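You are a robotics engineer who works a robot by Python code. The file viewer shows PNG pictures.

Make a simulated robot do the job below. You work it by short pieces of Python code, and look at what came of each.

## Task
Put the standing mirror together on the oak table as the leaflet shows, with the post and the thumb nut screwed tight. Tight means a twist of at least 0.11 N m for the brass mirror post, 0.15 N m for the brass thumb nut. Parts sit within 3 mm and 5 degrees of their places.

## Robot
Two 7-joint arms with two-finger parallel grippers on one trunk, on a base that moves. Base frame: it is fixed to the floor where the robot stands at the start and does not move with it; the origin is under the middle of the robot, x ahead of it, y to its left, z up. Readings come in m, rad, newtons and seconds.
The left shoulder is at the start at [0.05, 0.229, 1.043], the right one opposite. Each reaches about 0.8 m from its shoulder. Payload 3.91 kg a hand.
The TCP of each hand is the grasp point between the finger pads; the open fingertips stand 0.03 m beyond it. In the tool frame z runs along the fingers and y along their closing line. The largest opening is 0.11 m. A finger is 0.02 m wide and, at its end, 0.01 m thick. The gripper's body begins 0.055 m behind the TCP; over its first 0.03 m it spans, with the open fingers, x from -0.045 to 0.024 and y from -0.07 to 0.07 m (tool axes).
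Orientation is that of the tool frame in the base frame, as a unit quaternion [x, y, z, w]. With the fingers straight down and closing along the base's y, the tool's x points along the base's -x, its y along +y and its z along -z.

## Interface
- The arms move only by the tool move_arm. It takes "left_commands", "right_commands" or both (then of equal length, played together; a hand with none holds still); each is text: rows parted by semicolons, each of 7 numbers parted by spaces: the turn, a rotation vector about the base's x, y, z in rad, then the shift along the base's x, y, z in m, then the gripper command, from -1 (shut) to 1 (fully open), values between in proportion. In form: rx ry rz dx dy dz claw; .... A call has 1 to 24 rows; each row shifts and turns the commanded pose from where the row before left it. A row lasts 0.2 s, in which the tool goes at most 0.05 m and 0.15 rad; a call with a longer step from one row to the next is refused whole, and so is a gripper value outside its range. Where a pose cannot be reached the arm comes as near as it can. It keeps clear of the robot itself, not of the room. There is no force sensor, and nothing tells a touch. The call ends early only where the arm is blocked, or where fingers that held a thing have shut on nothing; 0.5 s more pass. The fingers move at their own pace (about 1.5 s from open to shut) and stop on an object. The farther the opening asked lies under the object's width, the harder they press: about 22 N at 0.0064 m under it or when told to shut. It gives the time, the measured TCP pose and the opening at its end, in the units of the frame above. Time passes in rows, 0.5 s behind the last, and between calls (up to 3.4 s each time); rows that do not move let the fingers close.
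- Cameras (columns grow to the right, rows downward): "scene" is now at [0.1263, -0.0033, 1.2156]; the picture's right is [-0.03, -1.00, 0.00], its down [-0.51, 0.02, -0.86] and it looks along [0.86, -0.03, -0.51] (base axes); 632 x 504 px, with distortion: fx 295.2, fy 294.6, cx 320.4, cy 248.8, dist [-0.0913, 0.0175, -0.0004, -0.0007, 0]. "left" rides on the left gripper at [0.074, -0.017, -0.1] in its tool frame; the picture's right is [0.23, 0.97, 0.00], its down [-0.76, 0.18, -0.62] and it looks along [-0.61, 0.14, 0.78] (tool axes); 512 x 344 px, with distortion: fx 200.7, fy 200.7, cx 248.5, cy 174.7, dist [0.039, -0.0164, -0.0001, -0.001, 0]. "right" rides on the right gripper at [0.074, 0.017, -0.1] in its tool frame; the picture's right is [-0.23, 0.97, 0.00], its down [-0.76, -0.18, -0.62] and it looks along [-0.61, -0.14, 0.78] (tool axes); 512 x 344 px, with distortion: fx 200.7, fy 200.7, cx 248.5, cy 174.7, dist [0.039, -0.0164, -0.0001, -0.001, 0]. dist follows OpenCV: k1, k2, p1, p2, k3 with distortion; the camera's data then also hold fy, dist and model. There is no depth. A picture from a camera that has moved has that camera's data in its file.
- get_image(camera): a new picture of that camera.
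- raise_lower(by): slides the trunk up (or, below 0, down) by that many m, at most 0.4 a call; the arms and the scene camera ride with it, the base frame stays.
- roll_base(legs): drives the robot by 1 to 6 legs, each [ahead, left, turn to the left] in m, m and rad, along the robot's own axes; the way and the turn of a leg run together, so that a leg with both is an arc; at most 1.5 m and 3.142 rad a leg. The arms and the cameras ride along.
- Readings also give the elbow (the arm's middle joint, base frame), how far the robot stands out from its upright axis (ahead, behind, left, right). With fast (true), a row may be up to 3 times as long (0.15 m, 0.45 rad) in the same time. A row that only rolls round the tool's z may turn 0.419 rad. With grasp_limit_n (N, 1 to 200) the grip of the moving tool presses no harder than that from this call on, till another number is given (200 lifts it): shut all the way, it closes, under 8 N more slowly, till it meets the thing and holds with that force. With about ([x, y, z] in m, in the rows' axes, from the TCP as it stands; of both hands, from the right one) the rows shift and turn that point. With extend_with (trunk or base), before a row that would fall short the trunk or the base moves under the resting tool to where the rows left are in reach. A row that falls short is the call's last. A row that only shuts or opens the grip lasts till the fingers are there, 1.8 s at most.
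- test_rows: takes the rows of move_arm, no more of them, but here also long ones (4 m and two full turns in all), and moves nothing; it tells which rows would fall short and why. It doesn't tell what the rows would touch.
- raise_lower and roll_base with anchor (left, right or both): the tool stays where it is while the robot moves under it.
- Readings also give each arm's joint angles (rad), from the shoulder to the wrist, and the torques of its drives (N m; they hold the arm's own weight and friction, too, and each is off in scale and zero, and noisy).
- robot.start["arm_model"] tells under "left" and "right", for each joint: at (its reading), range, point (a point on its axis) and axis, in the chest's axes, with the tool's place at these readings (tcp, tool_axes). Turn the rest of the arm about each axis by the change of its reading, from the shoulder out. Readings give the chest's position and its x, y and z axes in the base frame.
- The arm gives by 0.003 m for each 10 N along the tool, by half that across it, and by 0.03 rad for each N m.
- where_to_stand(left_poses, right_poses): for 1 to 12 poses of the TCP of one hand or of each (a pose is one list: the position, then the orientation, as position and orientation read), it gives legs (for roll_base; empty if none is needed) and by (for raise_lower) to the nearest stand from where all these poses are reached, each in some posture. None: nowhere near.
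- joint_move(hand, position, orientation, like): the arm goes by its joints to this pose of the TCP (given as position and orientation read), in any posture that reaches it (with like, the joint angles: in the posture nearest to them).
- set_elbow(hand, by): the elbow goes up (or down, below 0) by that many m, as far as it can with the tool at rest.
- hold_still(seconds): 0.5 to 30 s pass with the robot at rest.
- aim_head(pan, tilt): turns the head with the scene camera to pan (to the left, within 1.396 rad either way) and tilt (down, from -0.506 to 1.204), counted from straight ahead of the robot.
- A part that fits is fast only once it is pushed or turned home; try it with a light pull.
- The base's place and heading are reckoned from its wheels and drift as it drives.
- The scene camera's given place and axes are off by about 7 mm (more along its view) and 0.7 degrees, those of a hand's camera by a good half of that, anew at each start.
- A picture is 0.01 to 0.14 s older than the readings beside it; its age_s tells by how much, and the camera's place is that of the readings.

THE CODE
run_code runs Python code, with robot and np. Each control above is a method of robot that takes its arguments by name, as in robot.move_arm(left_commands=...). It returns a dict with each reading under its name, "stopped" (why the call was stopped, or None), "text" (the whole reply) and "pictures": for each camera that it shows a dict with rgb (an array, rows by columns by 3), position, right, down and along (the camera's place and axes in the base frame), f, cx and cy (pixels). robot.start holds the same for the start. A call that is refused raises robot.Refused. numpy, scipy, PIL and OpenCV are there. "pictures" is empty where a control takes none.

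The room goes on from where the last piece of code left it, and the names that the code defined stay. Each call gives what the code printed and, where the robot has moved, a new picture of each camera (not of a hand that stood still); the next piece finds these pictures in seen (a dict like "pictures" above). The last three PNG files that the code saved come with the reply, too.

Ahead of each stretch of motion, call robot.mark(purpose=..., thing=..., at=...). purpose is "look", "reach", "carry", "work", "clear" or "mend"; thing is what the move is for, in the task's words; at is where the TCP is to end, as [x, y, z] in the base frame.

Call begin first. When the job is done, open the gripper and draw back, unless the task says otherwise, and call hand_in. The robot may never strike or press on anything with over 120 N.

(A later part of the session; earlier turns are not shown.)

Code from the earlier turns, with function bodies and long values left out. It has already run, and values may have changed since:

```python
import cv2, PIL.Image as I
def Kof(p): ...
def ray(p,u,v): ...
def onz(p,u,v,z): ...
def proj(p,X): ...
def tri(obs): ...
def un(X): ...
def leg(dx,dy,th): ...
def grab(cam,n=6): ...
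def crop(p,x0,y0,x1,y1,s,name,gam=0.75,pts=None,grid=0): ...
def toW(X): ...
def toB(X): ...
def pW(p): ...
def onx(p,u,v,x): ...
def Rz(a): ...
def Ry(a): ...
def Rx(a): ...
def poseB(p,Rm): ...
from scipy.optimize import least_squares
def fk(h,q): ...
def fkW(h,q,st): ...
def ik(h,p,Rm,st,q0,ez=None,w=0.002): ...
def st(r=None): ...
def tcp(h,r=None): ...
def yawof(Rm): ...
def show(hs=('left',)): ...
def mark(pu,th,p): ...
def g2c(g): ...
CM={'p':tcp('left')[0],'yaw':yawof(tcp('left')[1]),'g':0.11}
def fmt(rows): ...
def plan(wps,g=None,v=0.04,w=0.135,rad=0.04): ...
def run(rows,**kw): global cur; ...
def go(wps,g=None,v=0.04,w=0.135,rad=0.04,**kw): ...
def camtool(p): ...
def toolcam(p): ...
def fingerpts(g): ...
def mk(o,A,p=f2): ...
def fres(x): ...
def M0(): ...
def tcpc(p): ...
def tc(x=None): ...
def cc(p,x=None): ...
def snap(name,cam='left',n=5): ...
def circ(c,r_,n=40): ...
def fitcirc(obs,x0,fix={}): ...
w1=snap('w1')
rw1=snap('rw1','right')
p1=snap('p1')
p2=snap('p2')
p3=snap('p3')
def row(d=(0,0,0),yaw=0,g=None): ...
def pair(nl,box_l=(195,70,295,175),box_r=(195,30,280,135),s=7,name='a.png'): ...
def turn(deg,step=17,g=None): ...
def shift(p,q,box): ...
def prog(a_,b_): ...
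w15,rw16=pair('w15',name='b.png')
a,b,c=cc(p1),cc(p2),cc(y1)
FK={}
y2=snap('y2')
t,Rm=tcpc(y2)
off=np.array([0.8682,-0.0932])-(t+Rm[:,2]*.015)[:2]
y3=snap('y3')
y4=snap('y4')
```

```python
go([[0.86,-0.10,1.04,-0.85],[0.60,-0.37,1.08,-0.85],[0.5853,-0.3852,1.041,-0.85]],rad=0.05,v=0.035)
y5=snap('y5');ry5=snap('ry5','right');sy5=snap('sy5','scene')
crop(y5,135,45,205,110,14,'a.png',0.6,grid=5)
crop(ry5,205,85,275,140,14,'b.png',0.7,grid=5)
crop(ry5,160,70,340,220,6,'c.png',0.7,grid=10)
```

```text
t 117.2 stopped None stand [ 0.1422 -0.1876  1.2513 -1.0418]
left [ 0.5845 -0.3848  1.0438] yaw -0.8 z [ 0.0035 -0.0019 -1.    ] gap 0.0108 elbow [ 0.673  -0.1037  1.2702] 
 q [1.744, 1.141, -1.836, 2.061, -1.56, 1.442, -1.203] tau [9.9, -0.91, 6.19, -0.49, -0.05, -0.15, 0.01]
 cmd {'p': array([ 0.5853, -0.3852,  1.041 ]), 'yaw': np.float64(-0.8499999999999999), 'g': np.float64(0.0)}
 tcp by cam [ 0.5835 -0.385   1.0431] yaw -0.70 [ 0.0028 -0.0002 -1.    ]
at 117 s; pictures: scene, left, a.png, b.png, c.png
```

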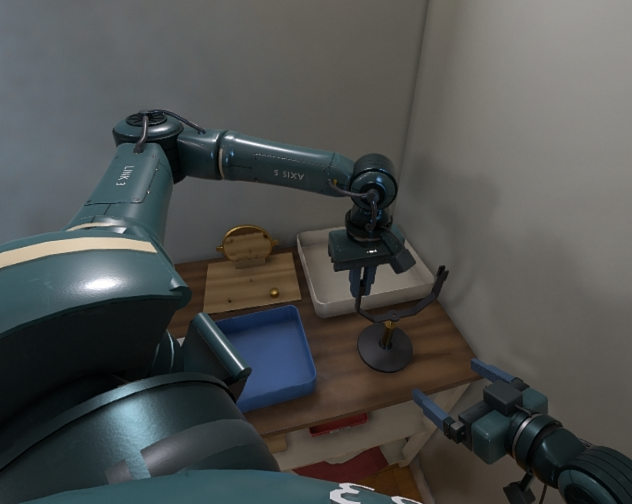

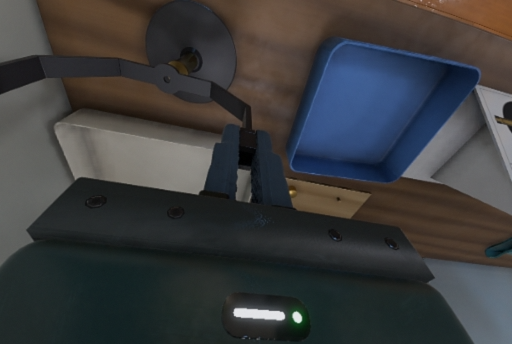

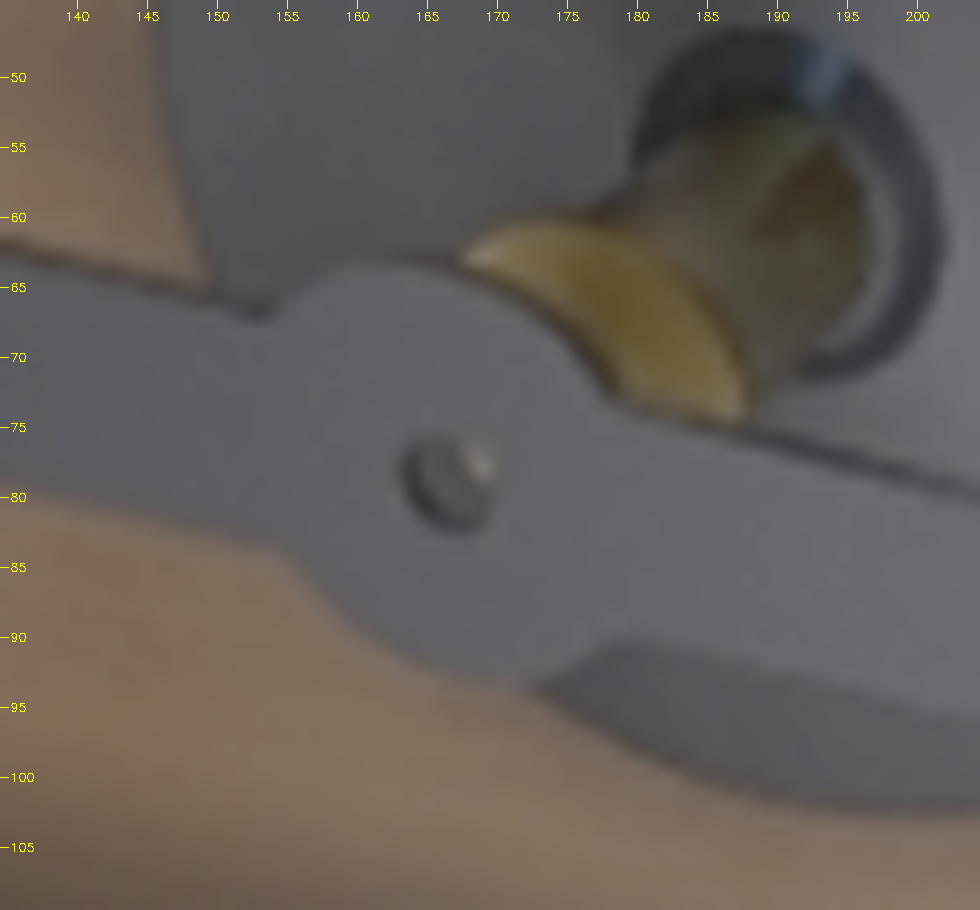

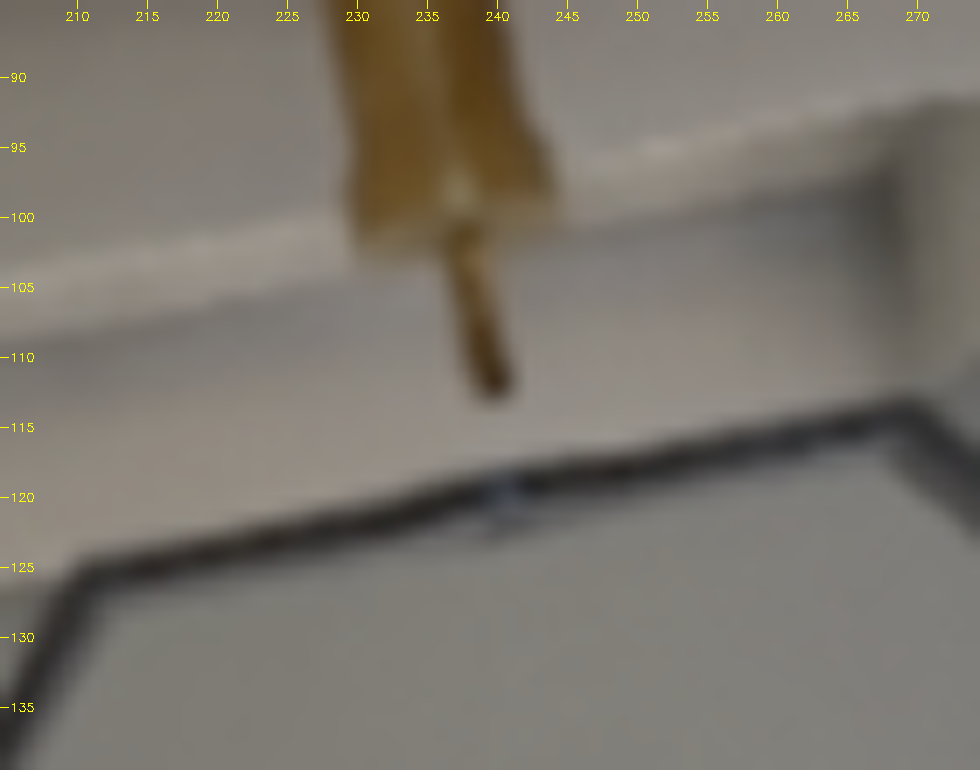

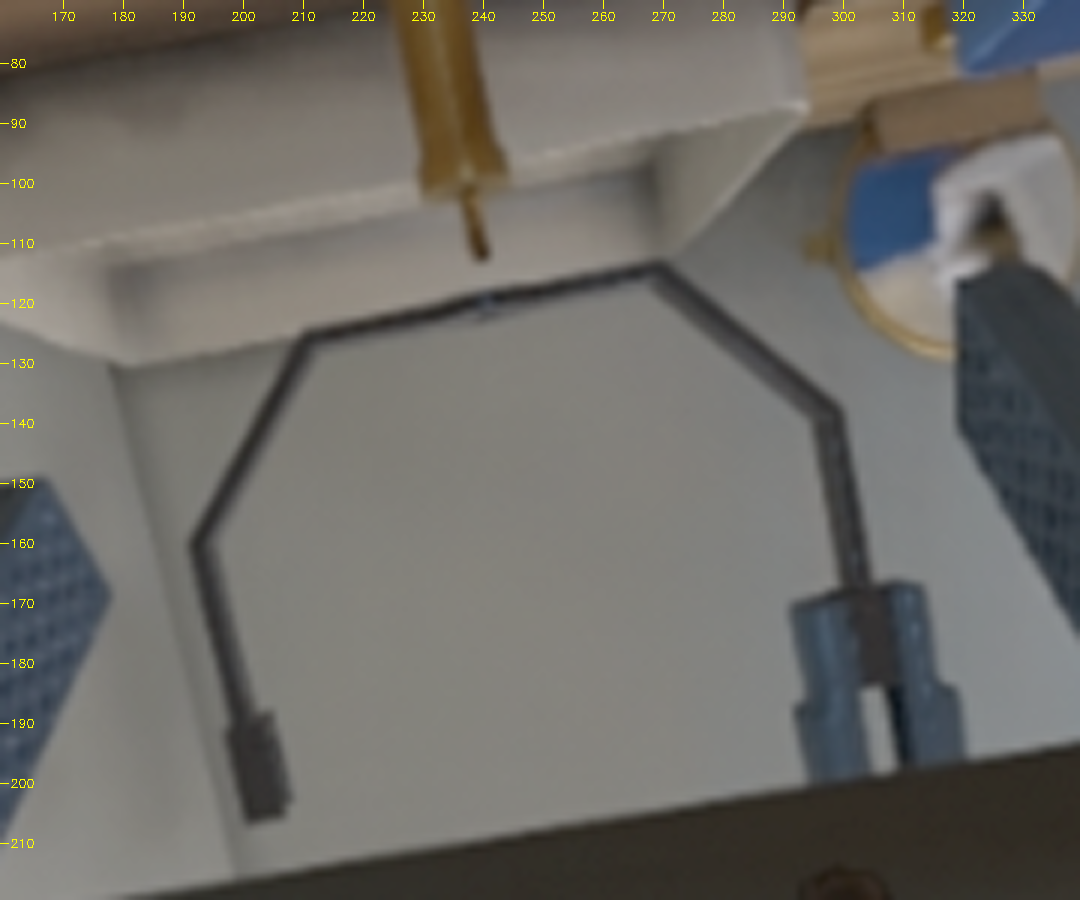

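```python
X=0.583
print('R stud',onx(ry5,239.7,113,X),'collar',onx(ry5,237.2,101,X))
L_=[onx(ry5,*uv,X) for uv in [(210.5,125.5),(269.5,113.7),(193,160),(297.3,138.5),(203.8,206),(305,183.5)]]
print(np.array(L_),(L_[0]+L_[1])/2,(L_[2]+L_[3])/2,(L_[4]+L_[5])/2)
c=cc(y5)
xb,e=fitcirc([(c,[(188.5,46.3),(202,62),(179.7,56),(193,71.8),(197.5,51.5)])],[.58,-.46,.815,.0157],{2:0.8153});print(xb,e)
xc_,e=fitcirc([(c,[(167.8,63),(174,60.3),(181,63),(186,68.5),(187.7,74)])],[.58,-.46,.89,.012],{2:0.892,3:0.012});print(xc_,e)
t,Rm=tcpc(y5)
print('hole',onz(c,166.7,78.8,t[2]-0.1245),'stud tip',onz(c,170,76.7,0.909))
print('on the board',onz(cc(y3),166.7,78.8,tcpc(y3)[0][2]-0.1245))
```

```text
R stud [ 0.583  -0.4749  0.9087] collar [ 0.583  -0.475   0.8909]
[[ 0.583  -0.5223  0.9184]
 [ 0.583  -0.4302  0.9184]
 [ 0.583  -0.5601  0.964 ]
 [ 0.583  -0.3939  0.9639]
 [ 0.583  -0.5606  1.0387]
 [ 0.583  -0.3936  1.0373]] [ 0.583  -0.4762  0.9184] [ 0.583  -0.477   0.9639] [ 0.583  -0.4771  1.038 ]
[ 0.5838 -0.4659  0.8153  0.0155] [ 0.3  0.1 -0.1  0.  -0.3 -0. ]
[ 0.5834 -0.4654  0.892   0.012 ] [ 0.1  0.1 -0.2  0.   0.1  0.   0. ]
hole [ 0.5842 -0.4685  0.9186] stud tip [ 0.5843 -0.4679  0.909 ]
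on the board [ 0.8677 -0.1776  0.8083]
at 117 s; pictures: none, as the robot has not moved
```

```python
run([row((-0.0003,0.002,-0.004)),row((0,0,-0.0035))])
y6,ry6=pair('y6',(140,50,195,105),(212,85,267,140),11)
```

```text
t 117.9 stopped None stand [ 0.1422 -0.1876  1.2513 -1.0418]
left [ 0.5845 -0.3845  1.0355] yaw -0.8 z [ 0.0027  0.0008 -1.    ] gap 0.0108 elbow [ 0.6702 -0.1     1.268 ] 
 q [1.726, 1.15, -1.843, 2.066, -1.578, 1.428, -1.204] tau [10.39, -0.97, 6.14, -0.75, 0.01, -0.13, 0.04]
 cmd {'p': array([ 0.585 , -0.3832,  1.0335]), 'yaw': np.float64(-0.8499999999999999), 'g': np.float64(0.0)}
 tcp by cam [ 0.5845 -0.3808  1.0355] yaw -0.61 [ 0.0008 -0.0003 -1.    ]
at 118 s; pictures: scene, left, a.png
```

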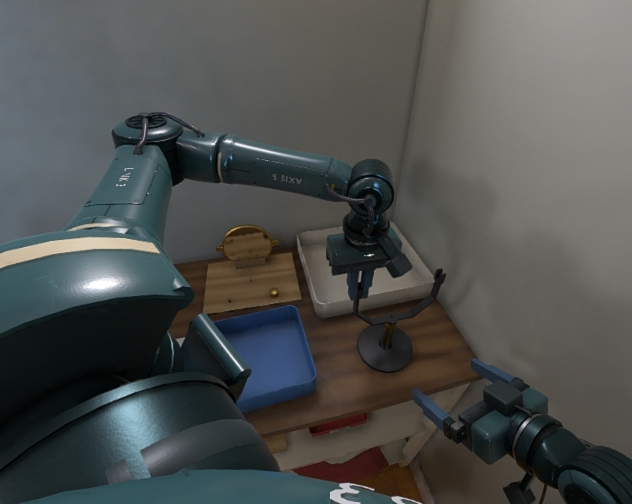

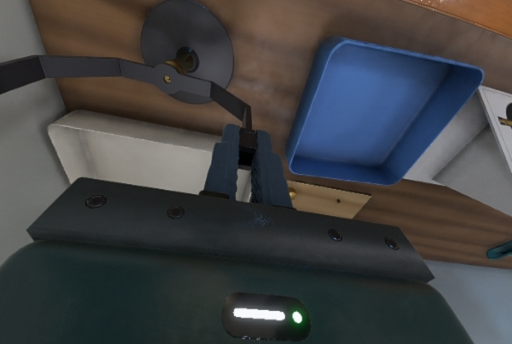

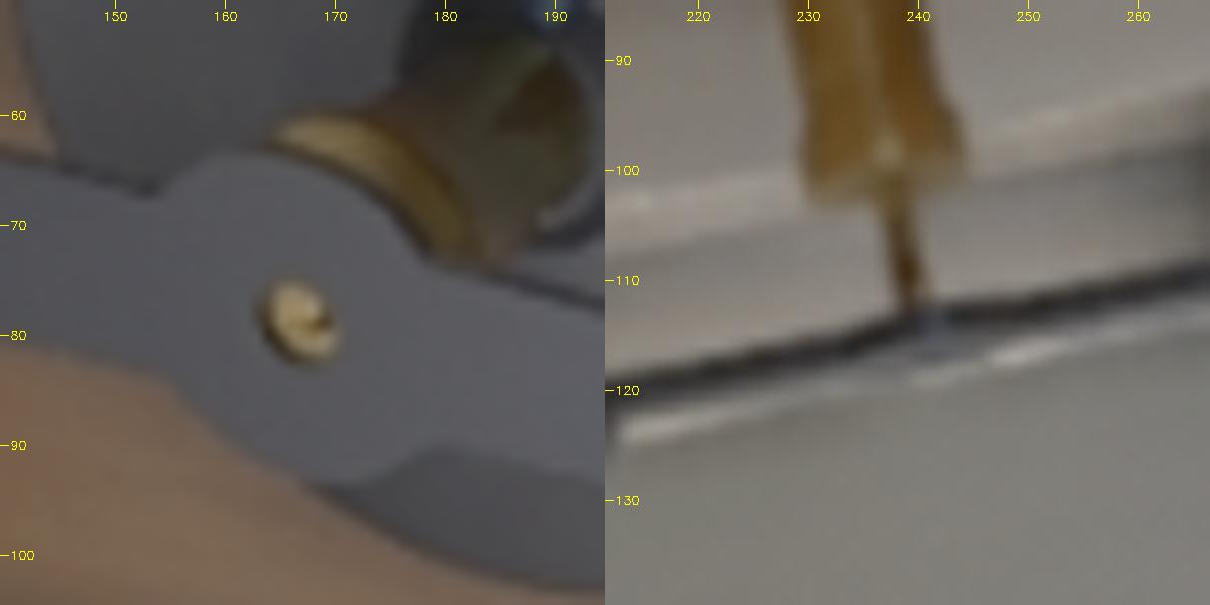

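```python
def shift2(p,q,box,x0):
    from scipy.ndimage import map_coordinates,gaussian_filter
    xa,ya,xb,yb=box;A=gaussian_filter(p['rgb'].astype(float),(.6,.6,0));B=gaussian_filter(q['rgb'].astype(float),(.6,.6,0));yy,xx=np.mgrid[ya:yb,xa:xb]
    def f(x):
        W=np.stack([map_coordinates(B[...,k],[yy+x[1],xx+x[0]],order=1) for k in range(3)],-1)
        return (W*x[2]+x[3]-A[ya:yb,xa:xb]).ravel()
    return least_squares(f,[x0[0]+.01,x0[1]+.01,1,0]).x[:2].round(2)
s1_=shift2(ry5,ry6,(186,148,204,172),(0,-6));s2_=shift2(ry5,ry6,(192,184,214,210),(0,-6));print(s1_,s2_,shift2(ry5,ry6,(222,80,250,106),(0,0)))
print(onx(ry6,*(np.array([193,160])+s1_),X)-onx(ry6,193,160,X))
crop(y6,155,66,180,91,30,'a.png',0.8,grid=5)
```

```text
[ 0.97 -5.48] [ 0.9  -5.37] [0.04 0.07]
[ 0.      0.0034 -0.0079]
at 118 s; pictures: a.png
```

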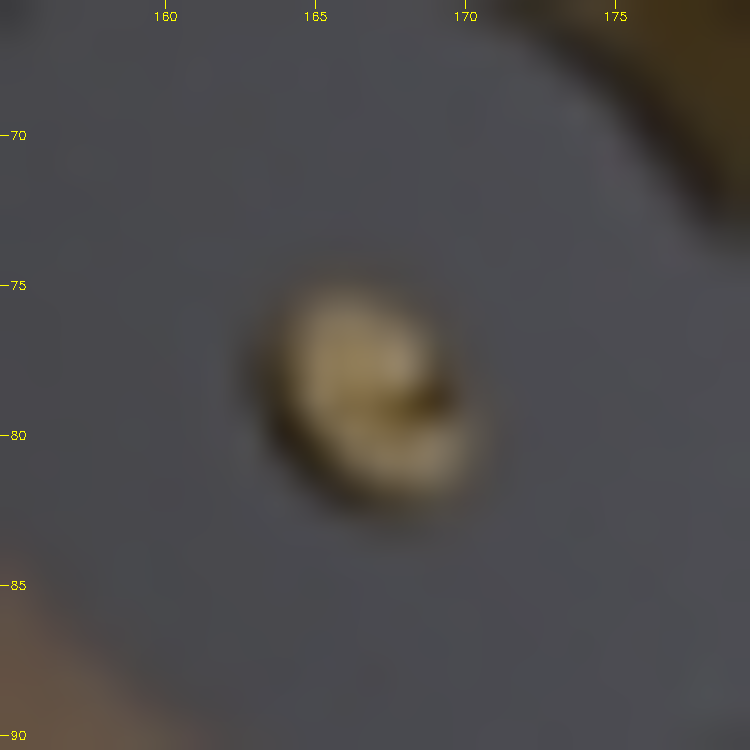

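```python
run([row((0,-0.0015,-0.001))])
y7,ry7=pair('y7',(150,60,185,95),(222,95,257,130),17)
s1_=shift2(ry5,ry7,(186,148,204,172),(0,-6));print(onx(ry6,*(np.array([193,160])+s1_),X)-onx(ry6,193,160,X),shift2(ry5,ry7,(222,80,250,104),(0,0)))
```

```text
t 118.5 stopped None stand [ 0.1422 -0.1876  1.2513 -1.0418]
left [ 0.5835 -0.3845  1.0351] yaw -0.8 z [ 0.0035 -0.0019 -1.    ] gap 0.0108 elbow [ 0.6757 -0.1     1.2667] 
 q [1.723, 1.147, -1.843, 2.063, -1.581, 1.422, -1.203] tau [10.19, -1.52, 6.13, -0.75, -0.04, -0.11, 0.04]
 cmd {'p': array([ 0.585 , -0.3847,  1.0325]), 'yaw': np.float64(-0.8499999999999999), 'g': np.float64(0.0)}
 tcp by cam [ 0.5832 -0.3832  1.0343] yaw -0.63 [ 0.0011  0.0005 -1.    ]
[ 0.      0.002  -0.0091] [0.07 0.03]
at 119 s; pictures: scene, a.png
```

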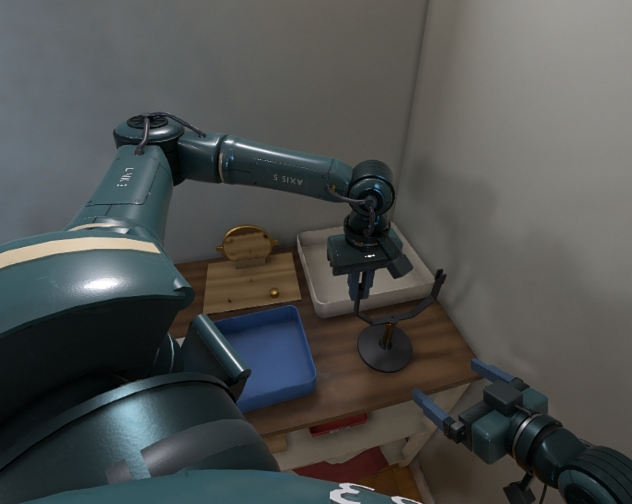

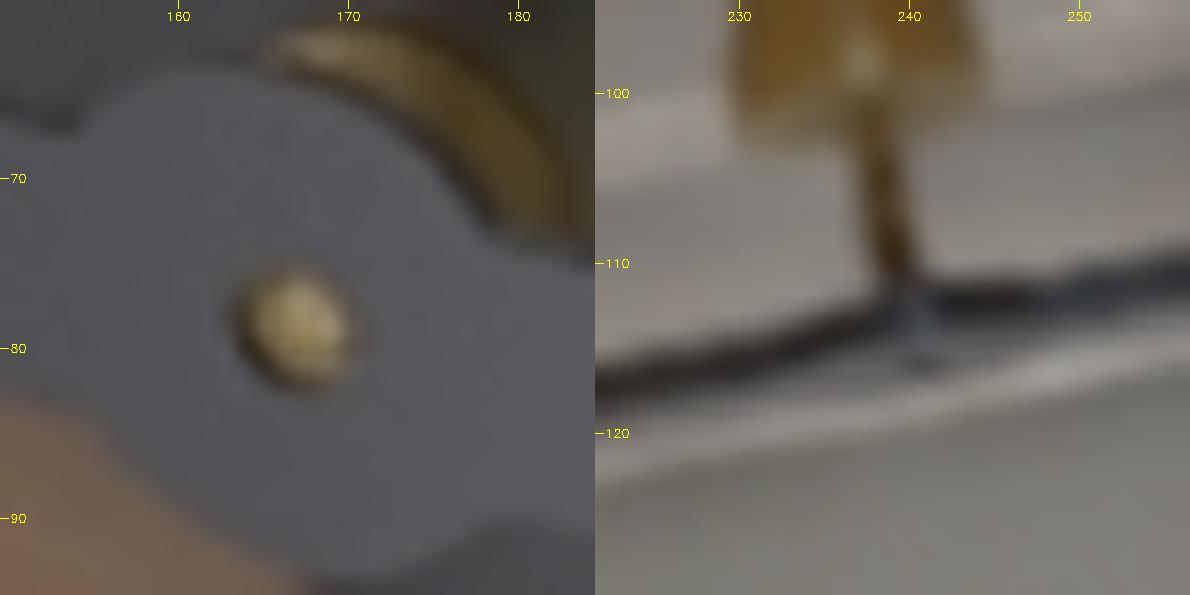

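```python
run([row((0,-0.0002,-0.002)),row((0,0,-0.0025)),row((0,0,-0.0025))])
y8,ry8=pair('y8',(150,60,185,95),(222,90,257,125),17)
s1_=shift2(ry5,ry8,(186,148,204,172),(-1,-11));print(onx(ry6,*(np.array([193,160])+s1_),X)-onx(ry6,193,160,X))
```

```text
t 119.4 stopped None stand [ 0.1421 -0.1875  1.2513 -1.0419]
left [ 0.5834 -0.3851  1.0278] yaw -0.8 z [ 0.0027  0.0008 -1.    ] gap 0.0108 elbow [ 0.6752 -0.1011  1.2679] 
 q [1.709, 1.141, -1.85, 2.059, -1.593, 1.408, -1.201] tau [9.89, -1.25, 6.17, -1.02, -0.08, -0.19, -0.01]
 cmd {'p': array([ 0.585 , -0.3849,  1.0255]), 'yaw': np.float64(-0.8499999999999999), 'g': np.float64(0.0)}
 tcp by cam [ 0.5853 -0.385   1.0276] yaw -0.76 [ 0.0029 -0.0003 -1.    ]
[ 0.      0.0014 -0.0156]
at 119 s; pictures: scene, left, a.png
```

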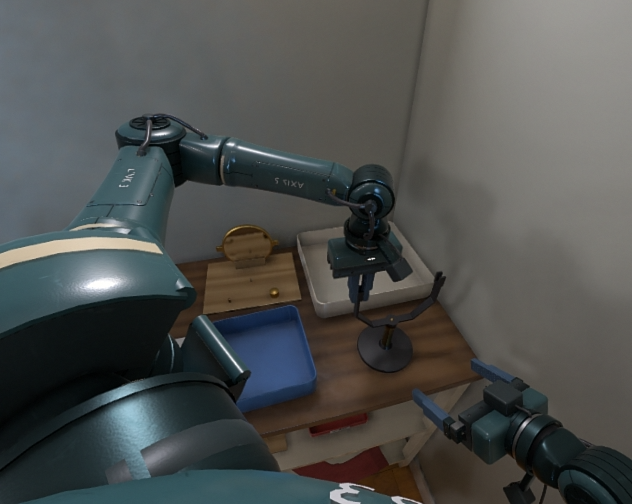

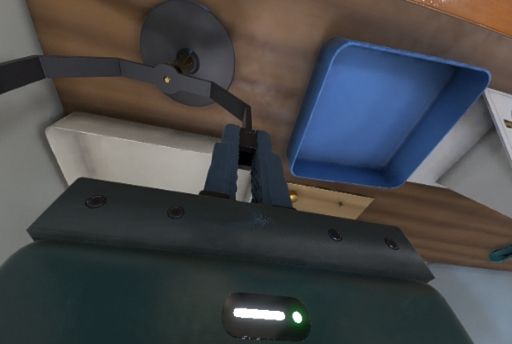

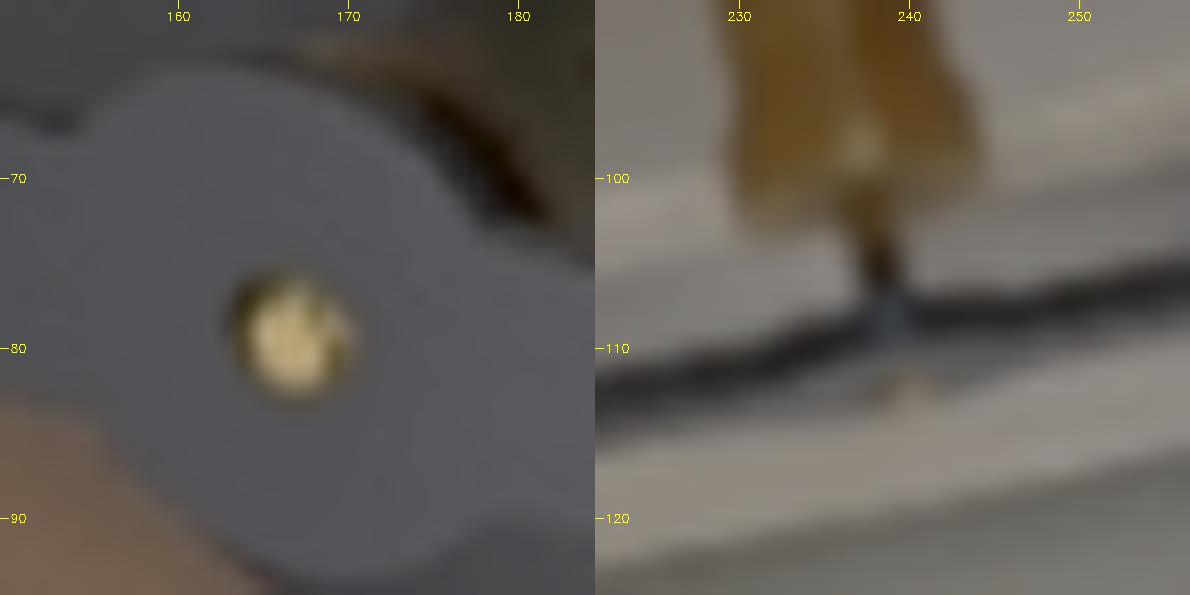

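```python
run([row((0,0,-0.004)),row((0,0,-0.004)),row((0,0,-0.002)),row((0,0,-0.001))])
y9,ry9=pair('y9',(150,60,185,95),(220,85,255,120),17)
s1_=shift2(ry5,ry9,(192,184,214,210),(-2.5,-18));print(onx(ry6,*(np.array([203,197])+s1_),X)-onx(ry6,203,197,X))
print(shift2(y8,y9,(20,45,70,85),(0,0)))
```

```text
t 120.6 stopped None stand [ 0.1421 -0.1875  1.2513 -1.0418]
left [ 0.5837 -0.3838  1.017 ] yaw -0.8 z [ 0.0035 -0.0019 -1.    ] gap 0.0108 elbow [ 0.6779 -0.1035  1.2643] 
 q [1.684, 1.14, -1.859, 2.054, -1.616, 1.384, -1.199] tau [9.78, -0.74, 5.86, -0.38, -0.04, -0.12, 0.04]
 cmd {'p': array([ 0.585 , -0.3849,  1.0145]), 'yaw': np.float64(-0.8499999999999999), 'g': np.float64(0.0)}
 tcp by cam [ 0.5842 -0.3855  1.016 ] yaw -0.77 [ 0.0031 -0.0016 -1.    ]
[ 0.      0.0016 -0.0269]
[-3.69  0.95]
at 121 s; pictures: scene, left, a.png
```

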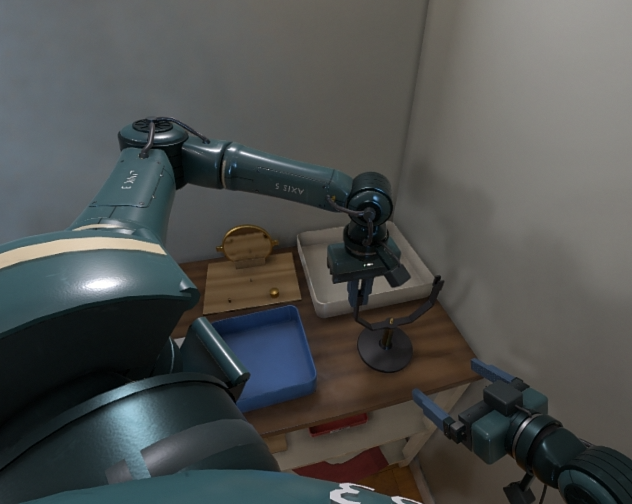

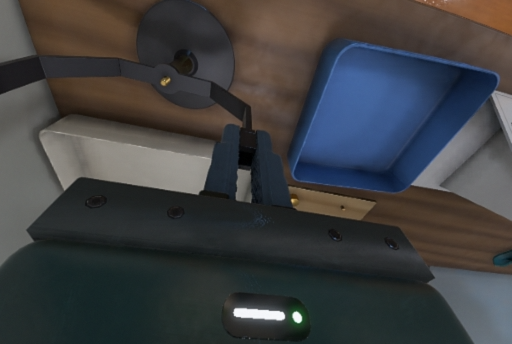

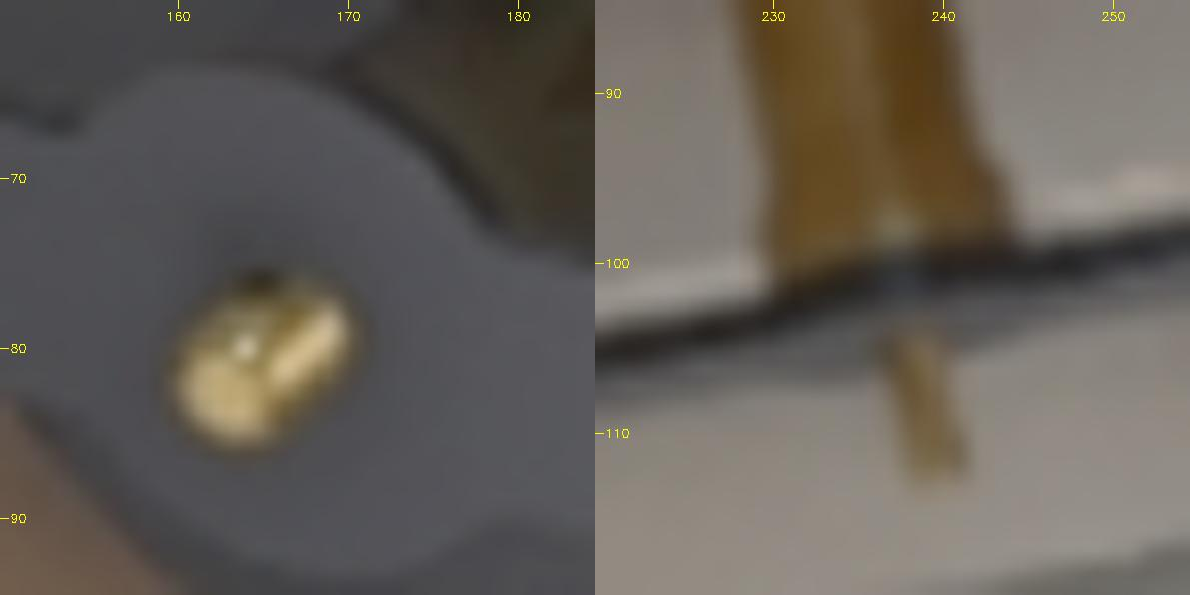

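```python
run([row((0,0,-0.001))])
mark('clear','yoke',[0.584,-0.385,1.07])
run([row(g=0.045)])
y10=snap('y10');ry10=snap('ry10','right')
mark('reach','brass thumb nut',[0.801,-0.233,0.842])
go([[0.585,-0.3849,1.08,0],[0.75,-0.26,1.04,30],[0.801,-0.234,0.93,45]],rad=0.03,v=0.035)
n1=snap('n1');rn1=snap('rn1','right')
def tile(ps,box,s,name,gam=0.6,pts=None):
    ims=[]
    for i,p in enumerate(ps):
        crop(p,*box,s,'/tmp/l.bmp',gam,grid=10 if s>4 else 20,pts=None if pts is None else pts[i]);ims.append(np.array(I.open('/tmp/l.bmp')))
    I.fromarray(np.concatenate(ims,1)).save(name)
tile([rw1,rw16],(130,90,300,225),4,'a.png')
crop(rn1,160,70,340,220,6,'b.png',0.7,grid=10)
crop(n1,215,70,280,130,12,'c.png',0.7,grid=5)
```

```text
t 120.9 stopped None stand [ 0.142  -0.1874  1.2513 -1.0418]
left [ 0.5837 -0.3837  1.0169] yaw -0.8 z [ 0.0026 -0.0036 -1.    ] gap 0.0108 elbow [ 0.6763 -0.1011  1.2636] 
 q [1.684, 1.14, -1.859, 2.054, -1.618, 1.384, -1.199] tau [8.9, -0.69, 5.59, -0.26, -0.1, -0.29, 0.0]
 cmd {'p': array([ 0.585 , -0.3849,  1.0135]), 'yaw': np.float64(-0.8499999999999999), 'g': np.float64(0.0)}
t 121.7 stopped None stand [ 0.1421 -0.1875  1.2513 -1.0419]
left [ 0.5835 -0.3855  1.0144] yaw -1.3 z [ 0.0008 -0.0027 -1.    ] gap 0.0447 elbow [ 0.6768 -0.102   1.2622] 
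 q [1.681, 1.141, -1.861, 2.056, -1.621, 1.379, -1.208] tau [10.04, -1.32, 5.99, -0.52, 0.07, 0.03, 0.02]
 cmd {'p': array([ 0.585 , -0.3849,  1.0135]), 'yaw': np.float64(-0.8499999999999999), 'g': np.float64(0.045)}
 tcp by cam [ 0.583  -0.3829  1.0147] yaw -1.27 [ 0.0014 -0.0028 -1.    ]
t 124.8 stopped None stand [ 0.1416 -0.187   1.2521 -1.0418]
left [ 0.8001 -0.233   0.9311] yaw 44.9 z [ 0.0081  0.0013 -1.    ] gap 0.0447 elbow [ 0.652  -0.0009  1.2453] 
 q [1.614, 1.475, -2.042, 1.524, -1.553, 1.143, -1.271] tau [7.11, -1.15, 5.98, -0.46, 0.05, -0.09, 0.07]
 cmd {'p': array([ 0.801, -0.234,  0.93 ]), 'yaw': np.float64(44.99999999999999), 'g': np.float64(0.045)}
 tcp by cam [ 0.8013 -0.2324  0.9313] yaw 44.86 [ 0.0058  0.0042 -1.    ]
at 125 s; pictures: scene, left, a.png, b.png, c.png
```

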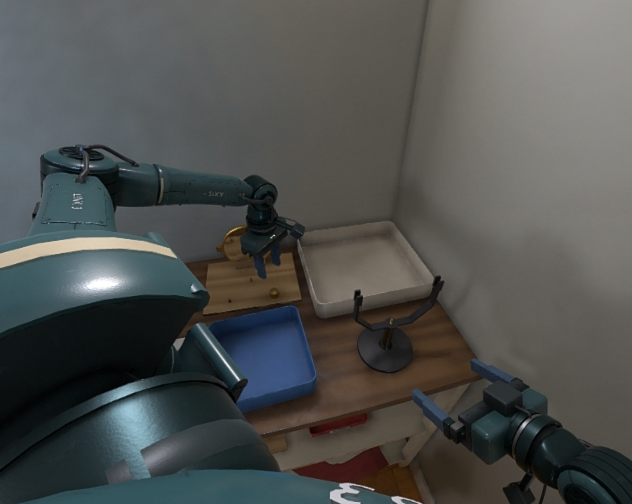

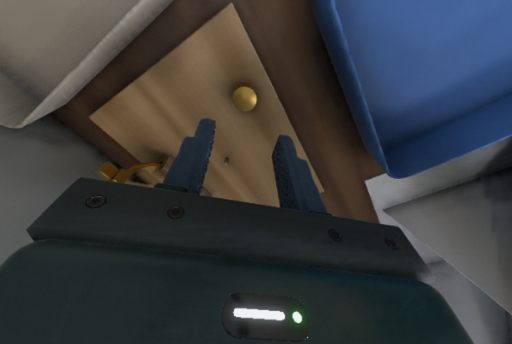

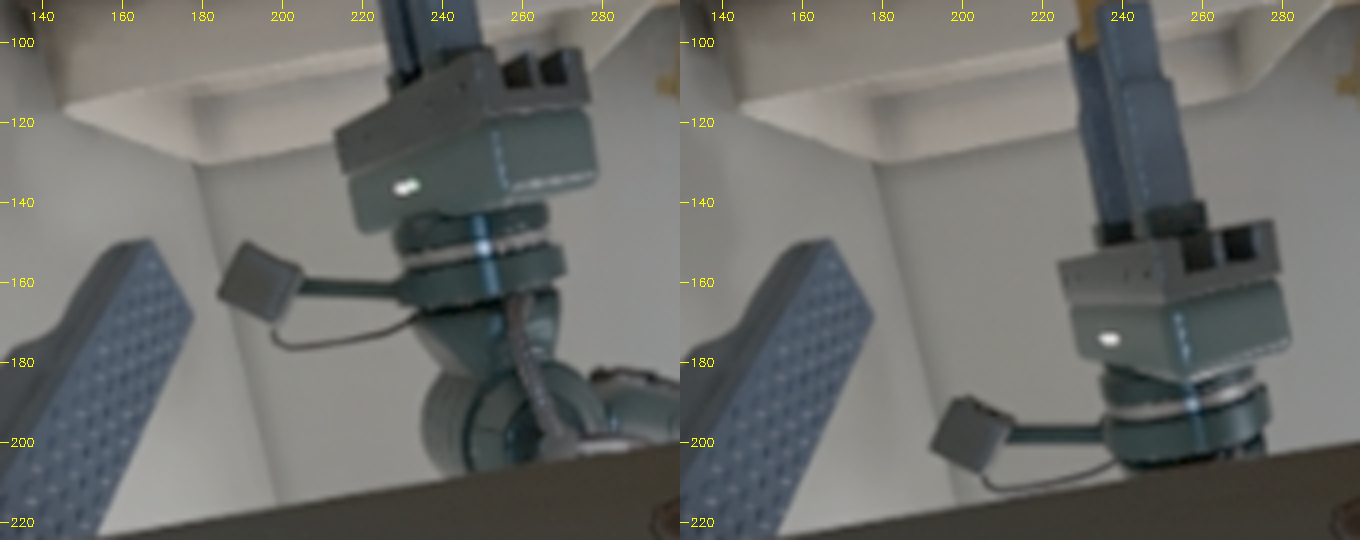

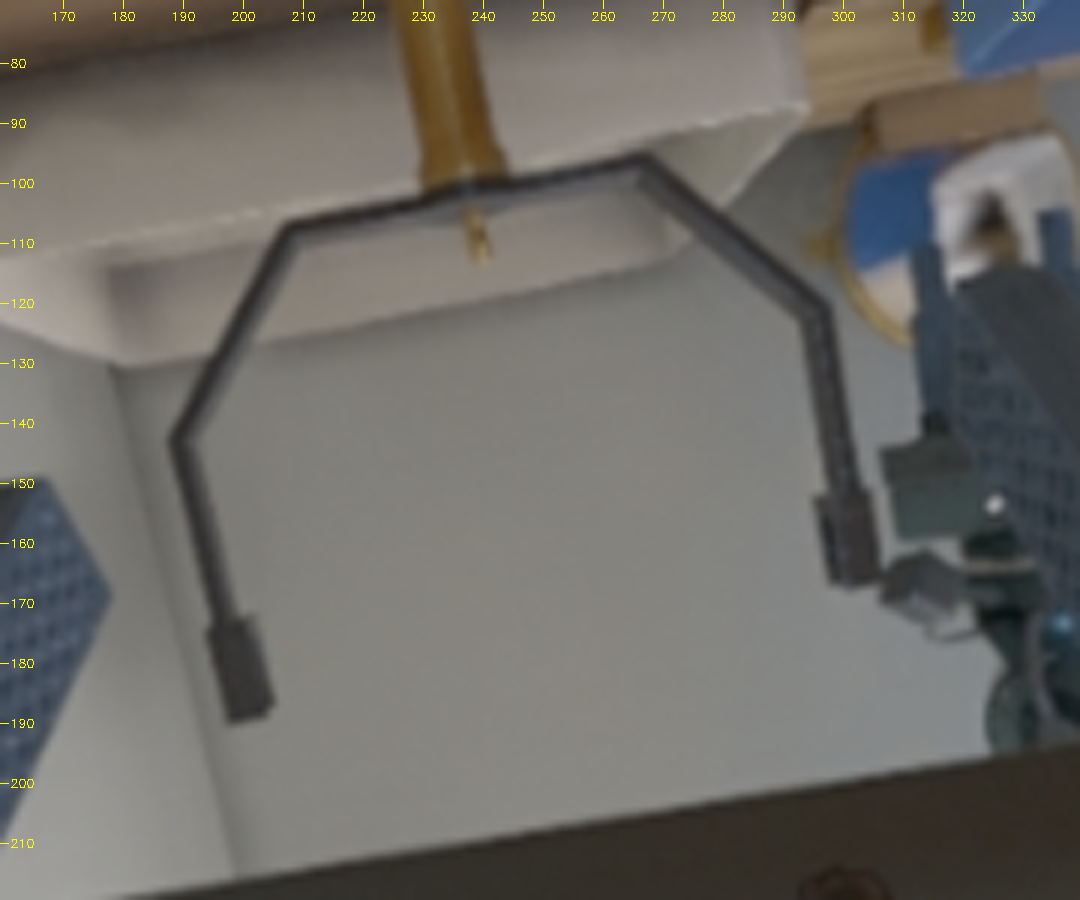

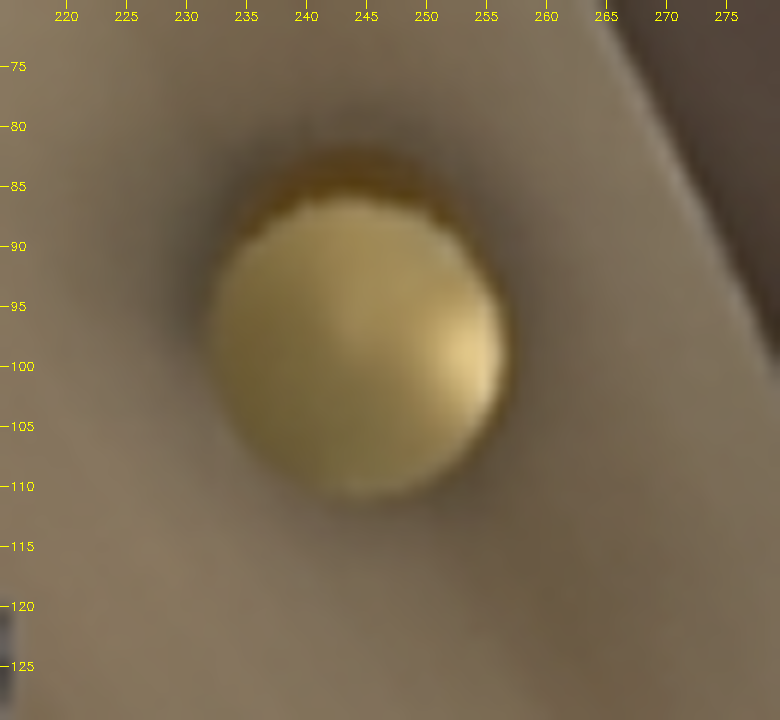

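```python
cx_=cc(w15)['position'];print('lens',cx_,'tcp',tcpc(w15)[0],'low corner',onx(rw16,201,188.5,cx_[0]-0.012),onx(rw16,201,188.5,cx_[0]+0.012),'tip',onx(rw16,241,90,0.57))
cx_=cc(w1)['position'];print('lens',cx_,'tcp',tcpc(w1)[0],'low corner',onx(rw1,191,149.5,cx_[0]))
print('forks',onx(rn1,200.5,189.5,0.575),onx(rn1,301.5,167,0.575))
print(tri([(cc(p1),325.3,94),(cc(p2),353.5,123.5),(cc(p3),364.5,140.5),(cc(n1),244.3,98.5)]))
c=cc(n1)
for z in (0.818,0.822):
    print(fitcirc([(c,[(231.9,98),(256.7,98.5),(244,86),(244.5,111)])],[.8,-.23,.82,.013],{2:z}))
print(fitcirc([(c,[(244,81.7),(236,85),(252,85.2)])],[.8,-.23,.82,.013],{2:0.806,3:0.0125}))
tile([p2,p3],(330,100,392,160),9,'a.png',0.7)
```

```text
lens [ 0.5735 -0.5387  1.0135] tcp [ 0.584  -0.4663  0.9118] low corner [ 0.5615 -0.5537  1.0071] [ 0.5855 -0.5588  1.0108] tip [ 0.57   -0.467   0.8802]
lens [ 0.5615 -0.5342  0.9554] tcp [ 0.5846 -0.4643  0.854 ] low corner [ 0.5615 -0.5532  0.949 ]
forks [ 0.575  -0.5579  1.0102] [ 0.575  -0.3972  1.0083]
(array([ 0.8006, -0.2341,  0.8207]), [0.0008579326188165885, 0.000982413496934676, 0.0009013617837328979, 0.0015557523698392268])
(array([ 0.8025, -0.2339,  0.818 ,  0.0129]), array([ 0.1,  0.1, -0.1, -0.1, -0. ]))
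(array([ 0.8017, -0.235 ,  0.822 ,  0.0127]), array([ 0.1,  0.1, -0.1, -0.1, -0. ]))
(array([ 0.8022, -0.2352,  0.806 ,  0.0125]), array([ 0., -0., -0., -0., -0.]))
at 125 s; pictures: a.png
```

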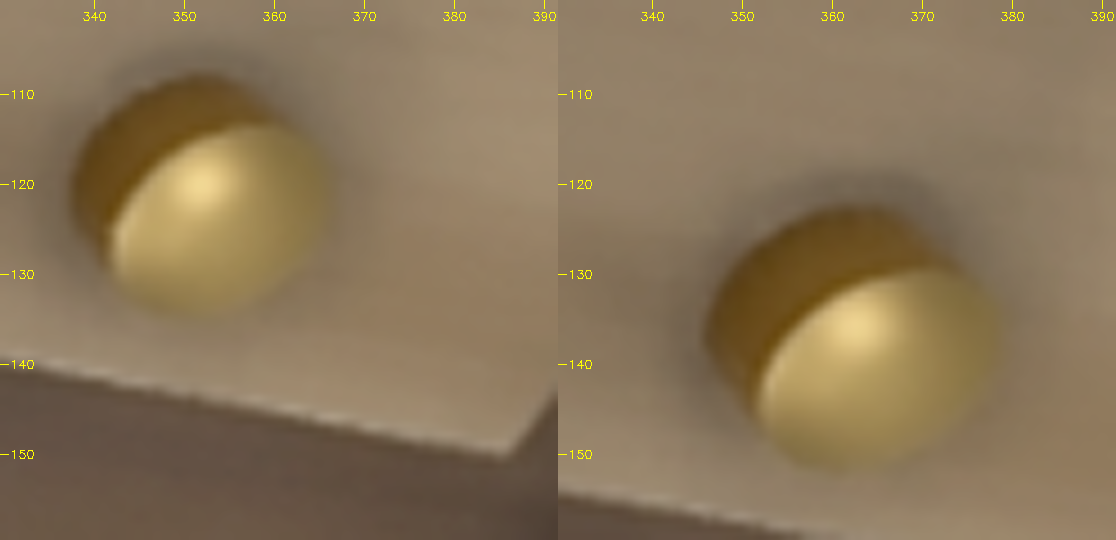

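```python
print('body',[onz(tc(),*uv,-0.056) for uv in [(79,178),(395,225)]],[onx(tc(),*uv,0.024) for uv in [(79,178),(395,225),(27,232),(435,278)]])
go([[0.8023,-0.2352,0.87,110],[0.8023,-0.2352,0.840,115]],v=0.03,rad=0.015)
n2=snap('n2')
crop(n2,210,105,285,175,12,'c.png',0.7,grid=5,pts=np.r_[proj(tc(),circ([0,0,0.020],.0127)),proj(tc(),circ([0,0,0.035],.0127))])
```

```text
body [array([ 0.0233, -0.0538, -0.056 ]), array([ 0.0246,  0.0509, -0.056 ])] [array([ 0.024 , -0.0533, -0.0566]), array([ 0.024 ,  0.0517, -0.0555]), array([ 0.024 , -0.0528, -0.0747]), array([ 0.024 ,  0.0528, -0.0742])]
t 127.4 stopped None stand [ 0.1421 -0.187   1.2551 -1.0418]
left [ 0.8001 -0.2335  0.8411] yaw 114.9 z [ 0.0012  0.0099 -1.    ] gap 0.0447 elbow [ 0.6677 -0.0486  1.2291] 
 q [1.381, 1.3, -2.108, 1.335, -1.438, 0.866, -0.093] tau [8.88, 2.28, 4.5, -1.22, -0.02, -0.01, 0.01]
 cmd {'p': array([ 0.8023, -0.2352,  0.84  ]), 'yaw': np.float64(115.0), 'g': np.float64(0.045)}
 tcp by cam [ 0.7998 -0.2341  0.841 ] yaw 114.78 [-0.0017  0.0074 -1.    ]
at 127 s; pictures: scene, left, c.png
```

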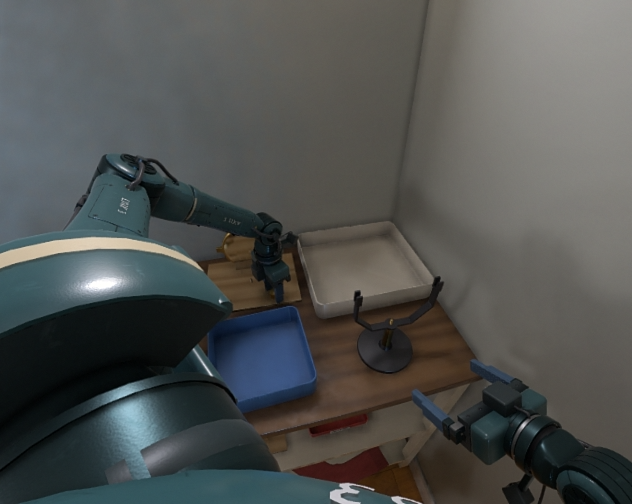

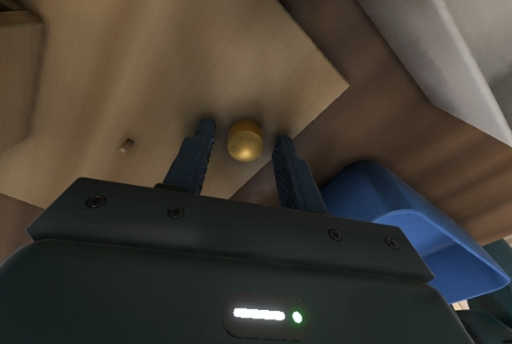

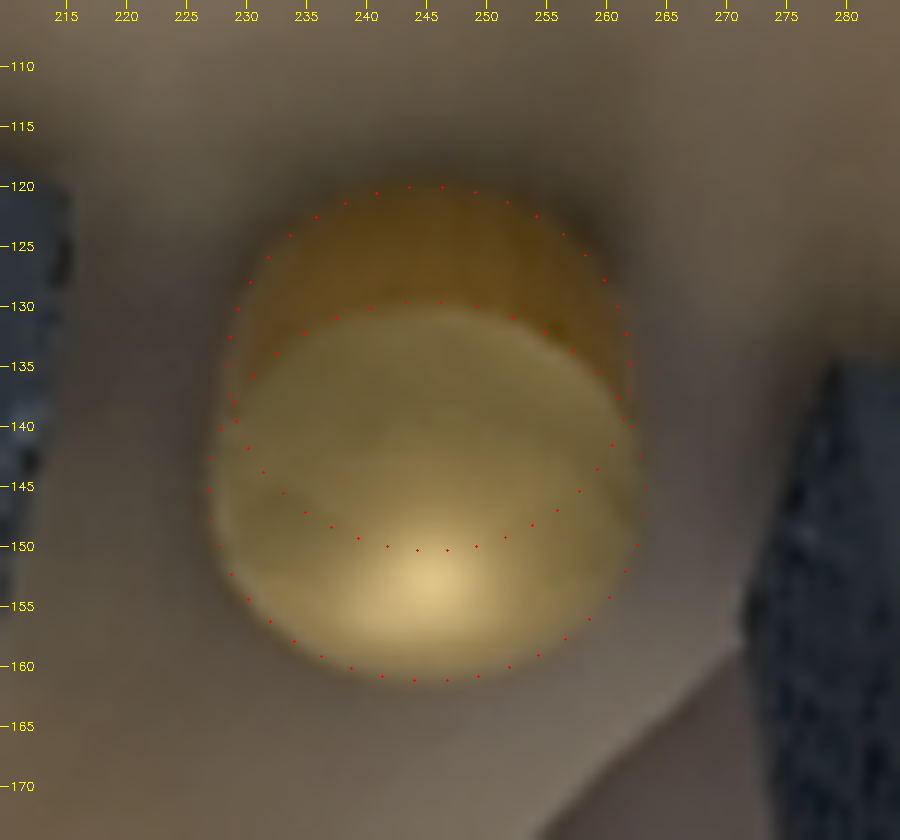

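```python
run([row(g=0)])
mark('carry','brass thumb nut',[0.583,-0.466,0.935])
go([[0.8023,-0.2352,0.90,117],[0.70,-0.45,0.99,185],[0.5847,-0.467,0.985,223],[0.5847,-0.467,0.950,225]],v=0.035,rad=0.035)
n3,rn3=pair('n3',(205,85,285,170),(200,75,280,160),8)
crop(n3,100,20,400,200,4,'b.png',0.7,grid=20)
```

```text
t 128.1 stopped None stand [ 0.1421 -0.187   1.255  -1.0419]
left [ 0.7998 -0.2336  0.842 ] yaw 114.9 z [ 0.001  -0.0017 -1.    ] gap 0.0242 elbow [ 0.6686 -0.0483  1.2279] 
 q [1.377, 1.302, -2.105, 1.332, -1.428, 0.86, -0.105] tau [8.88, 2.44, 4.6, -1.08, 0.03, 0.05, 0.06]
 cmd {'p': array([ 0.8023, -0.2352,  0.84  ]), 'yaw': np.float64(115.0), 'g': np.float64(0.0)}
t 132.2 stopped None stand [ 0.1411 -0.1868  1.2512 -1.0418]
left [ 0.5828 -0.4655  0.9508] yaw -135.3 z [-0.0062 -0.0015 -1.    ] gap 0.0241 elbow [ 0.6655 -0.2005  1.2565] 
 q [1.639, 0.822, -2.018, 1.721, -1.576, 1.166, 2.709] tau [13.65, -0.87, 5.85, -0.88, 0.05, 0.01, -0.03]
 cmd {'p': array([ 0.5847, -0.467 ,  0.95  ]), 'yaw': np.float64(225.0), 'g': np.float64(0.0)}
 tcp by cam [ 0.5822 -0.4635  0.9512] yaw -135.42 [-0.0094 -0.0026 -1.    ]
at 132 s; pictures: scene, left, a.png, b.png
```

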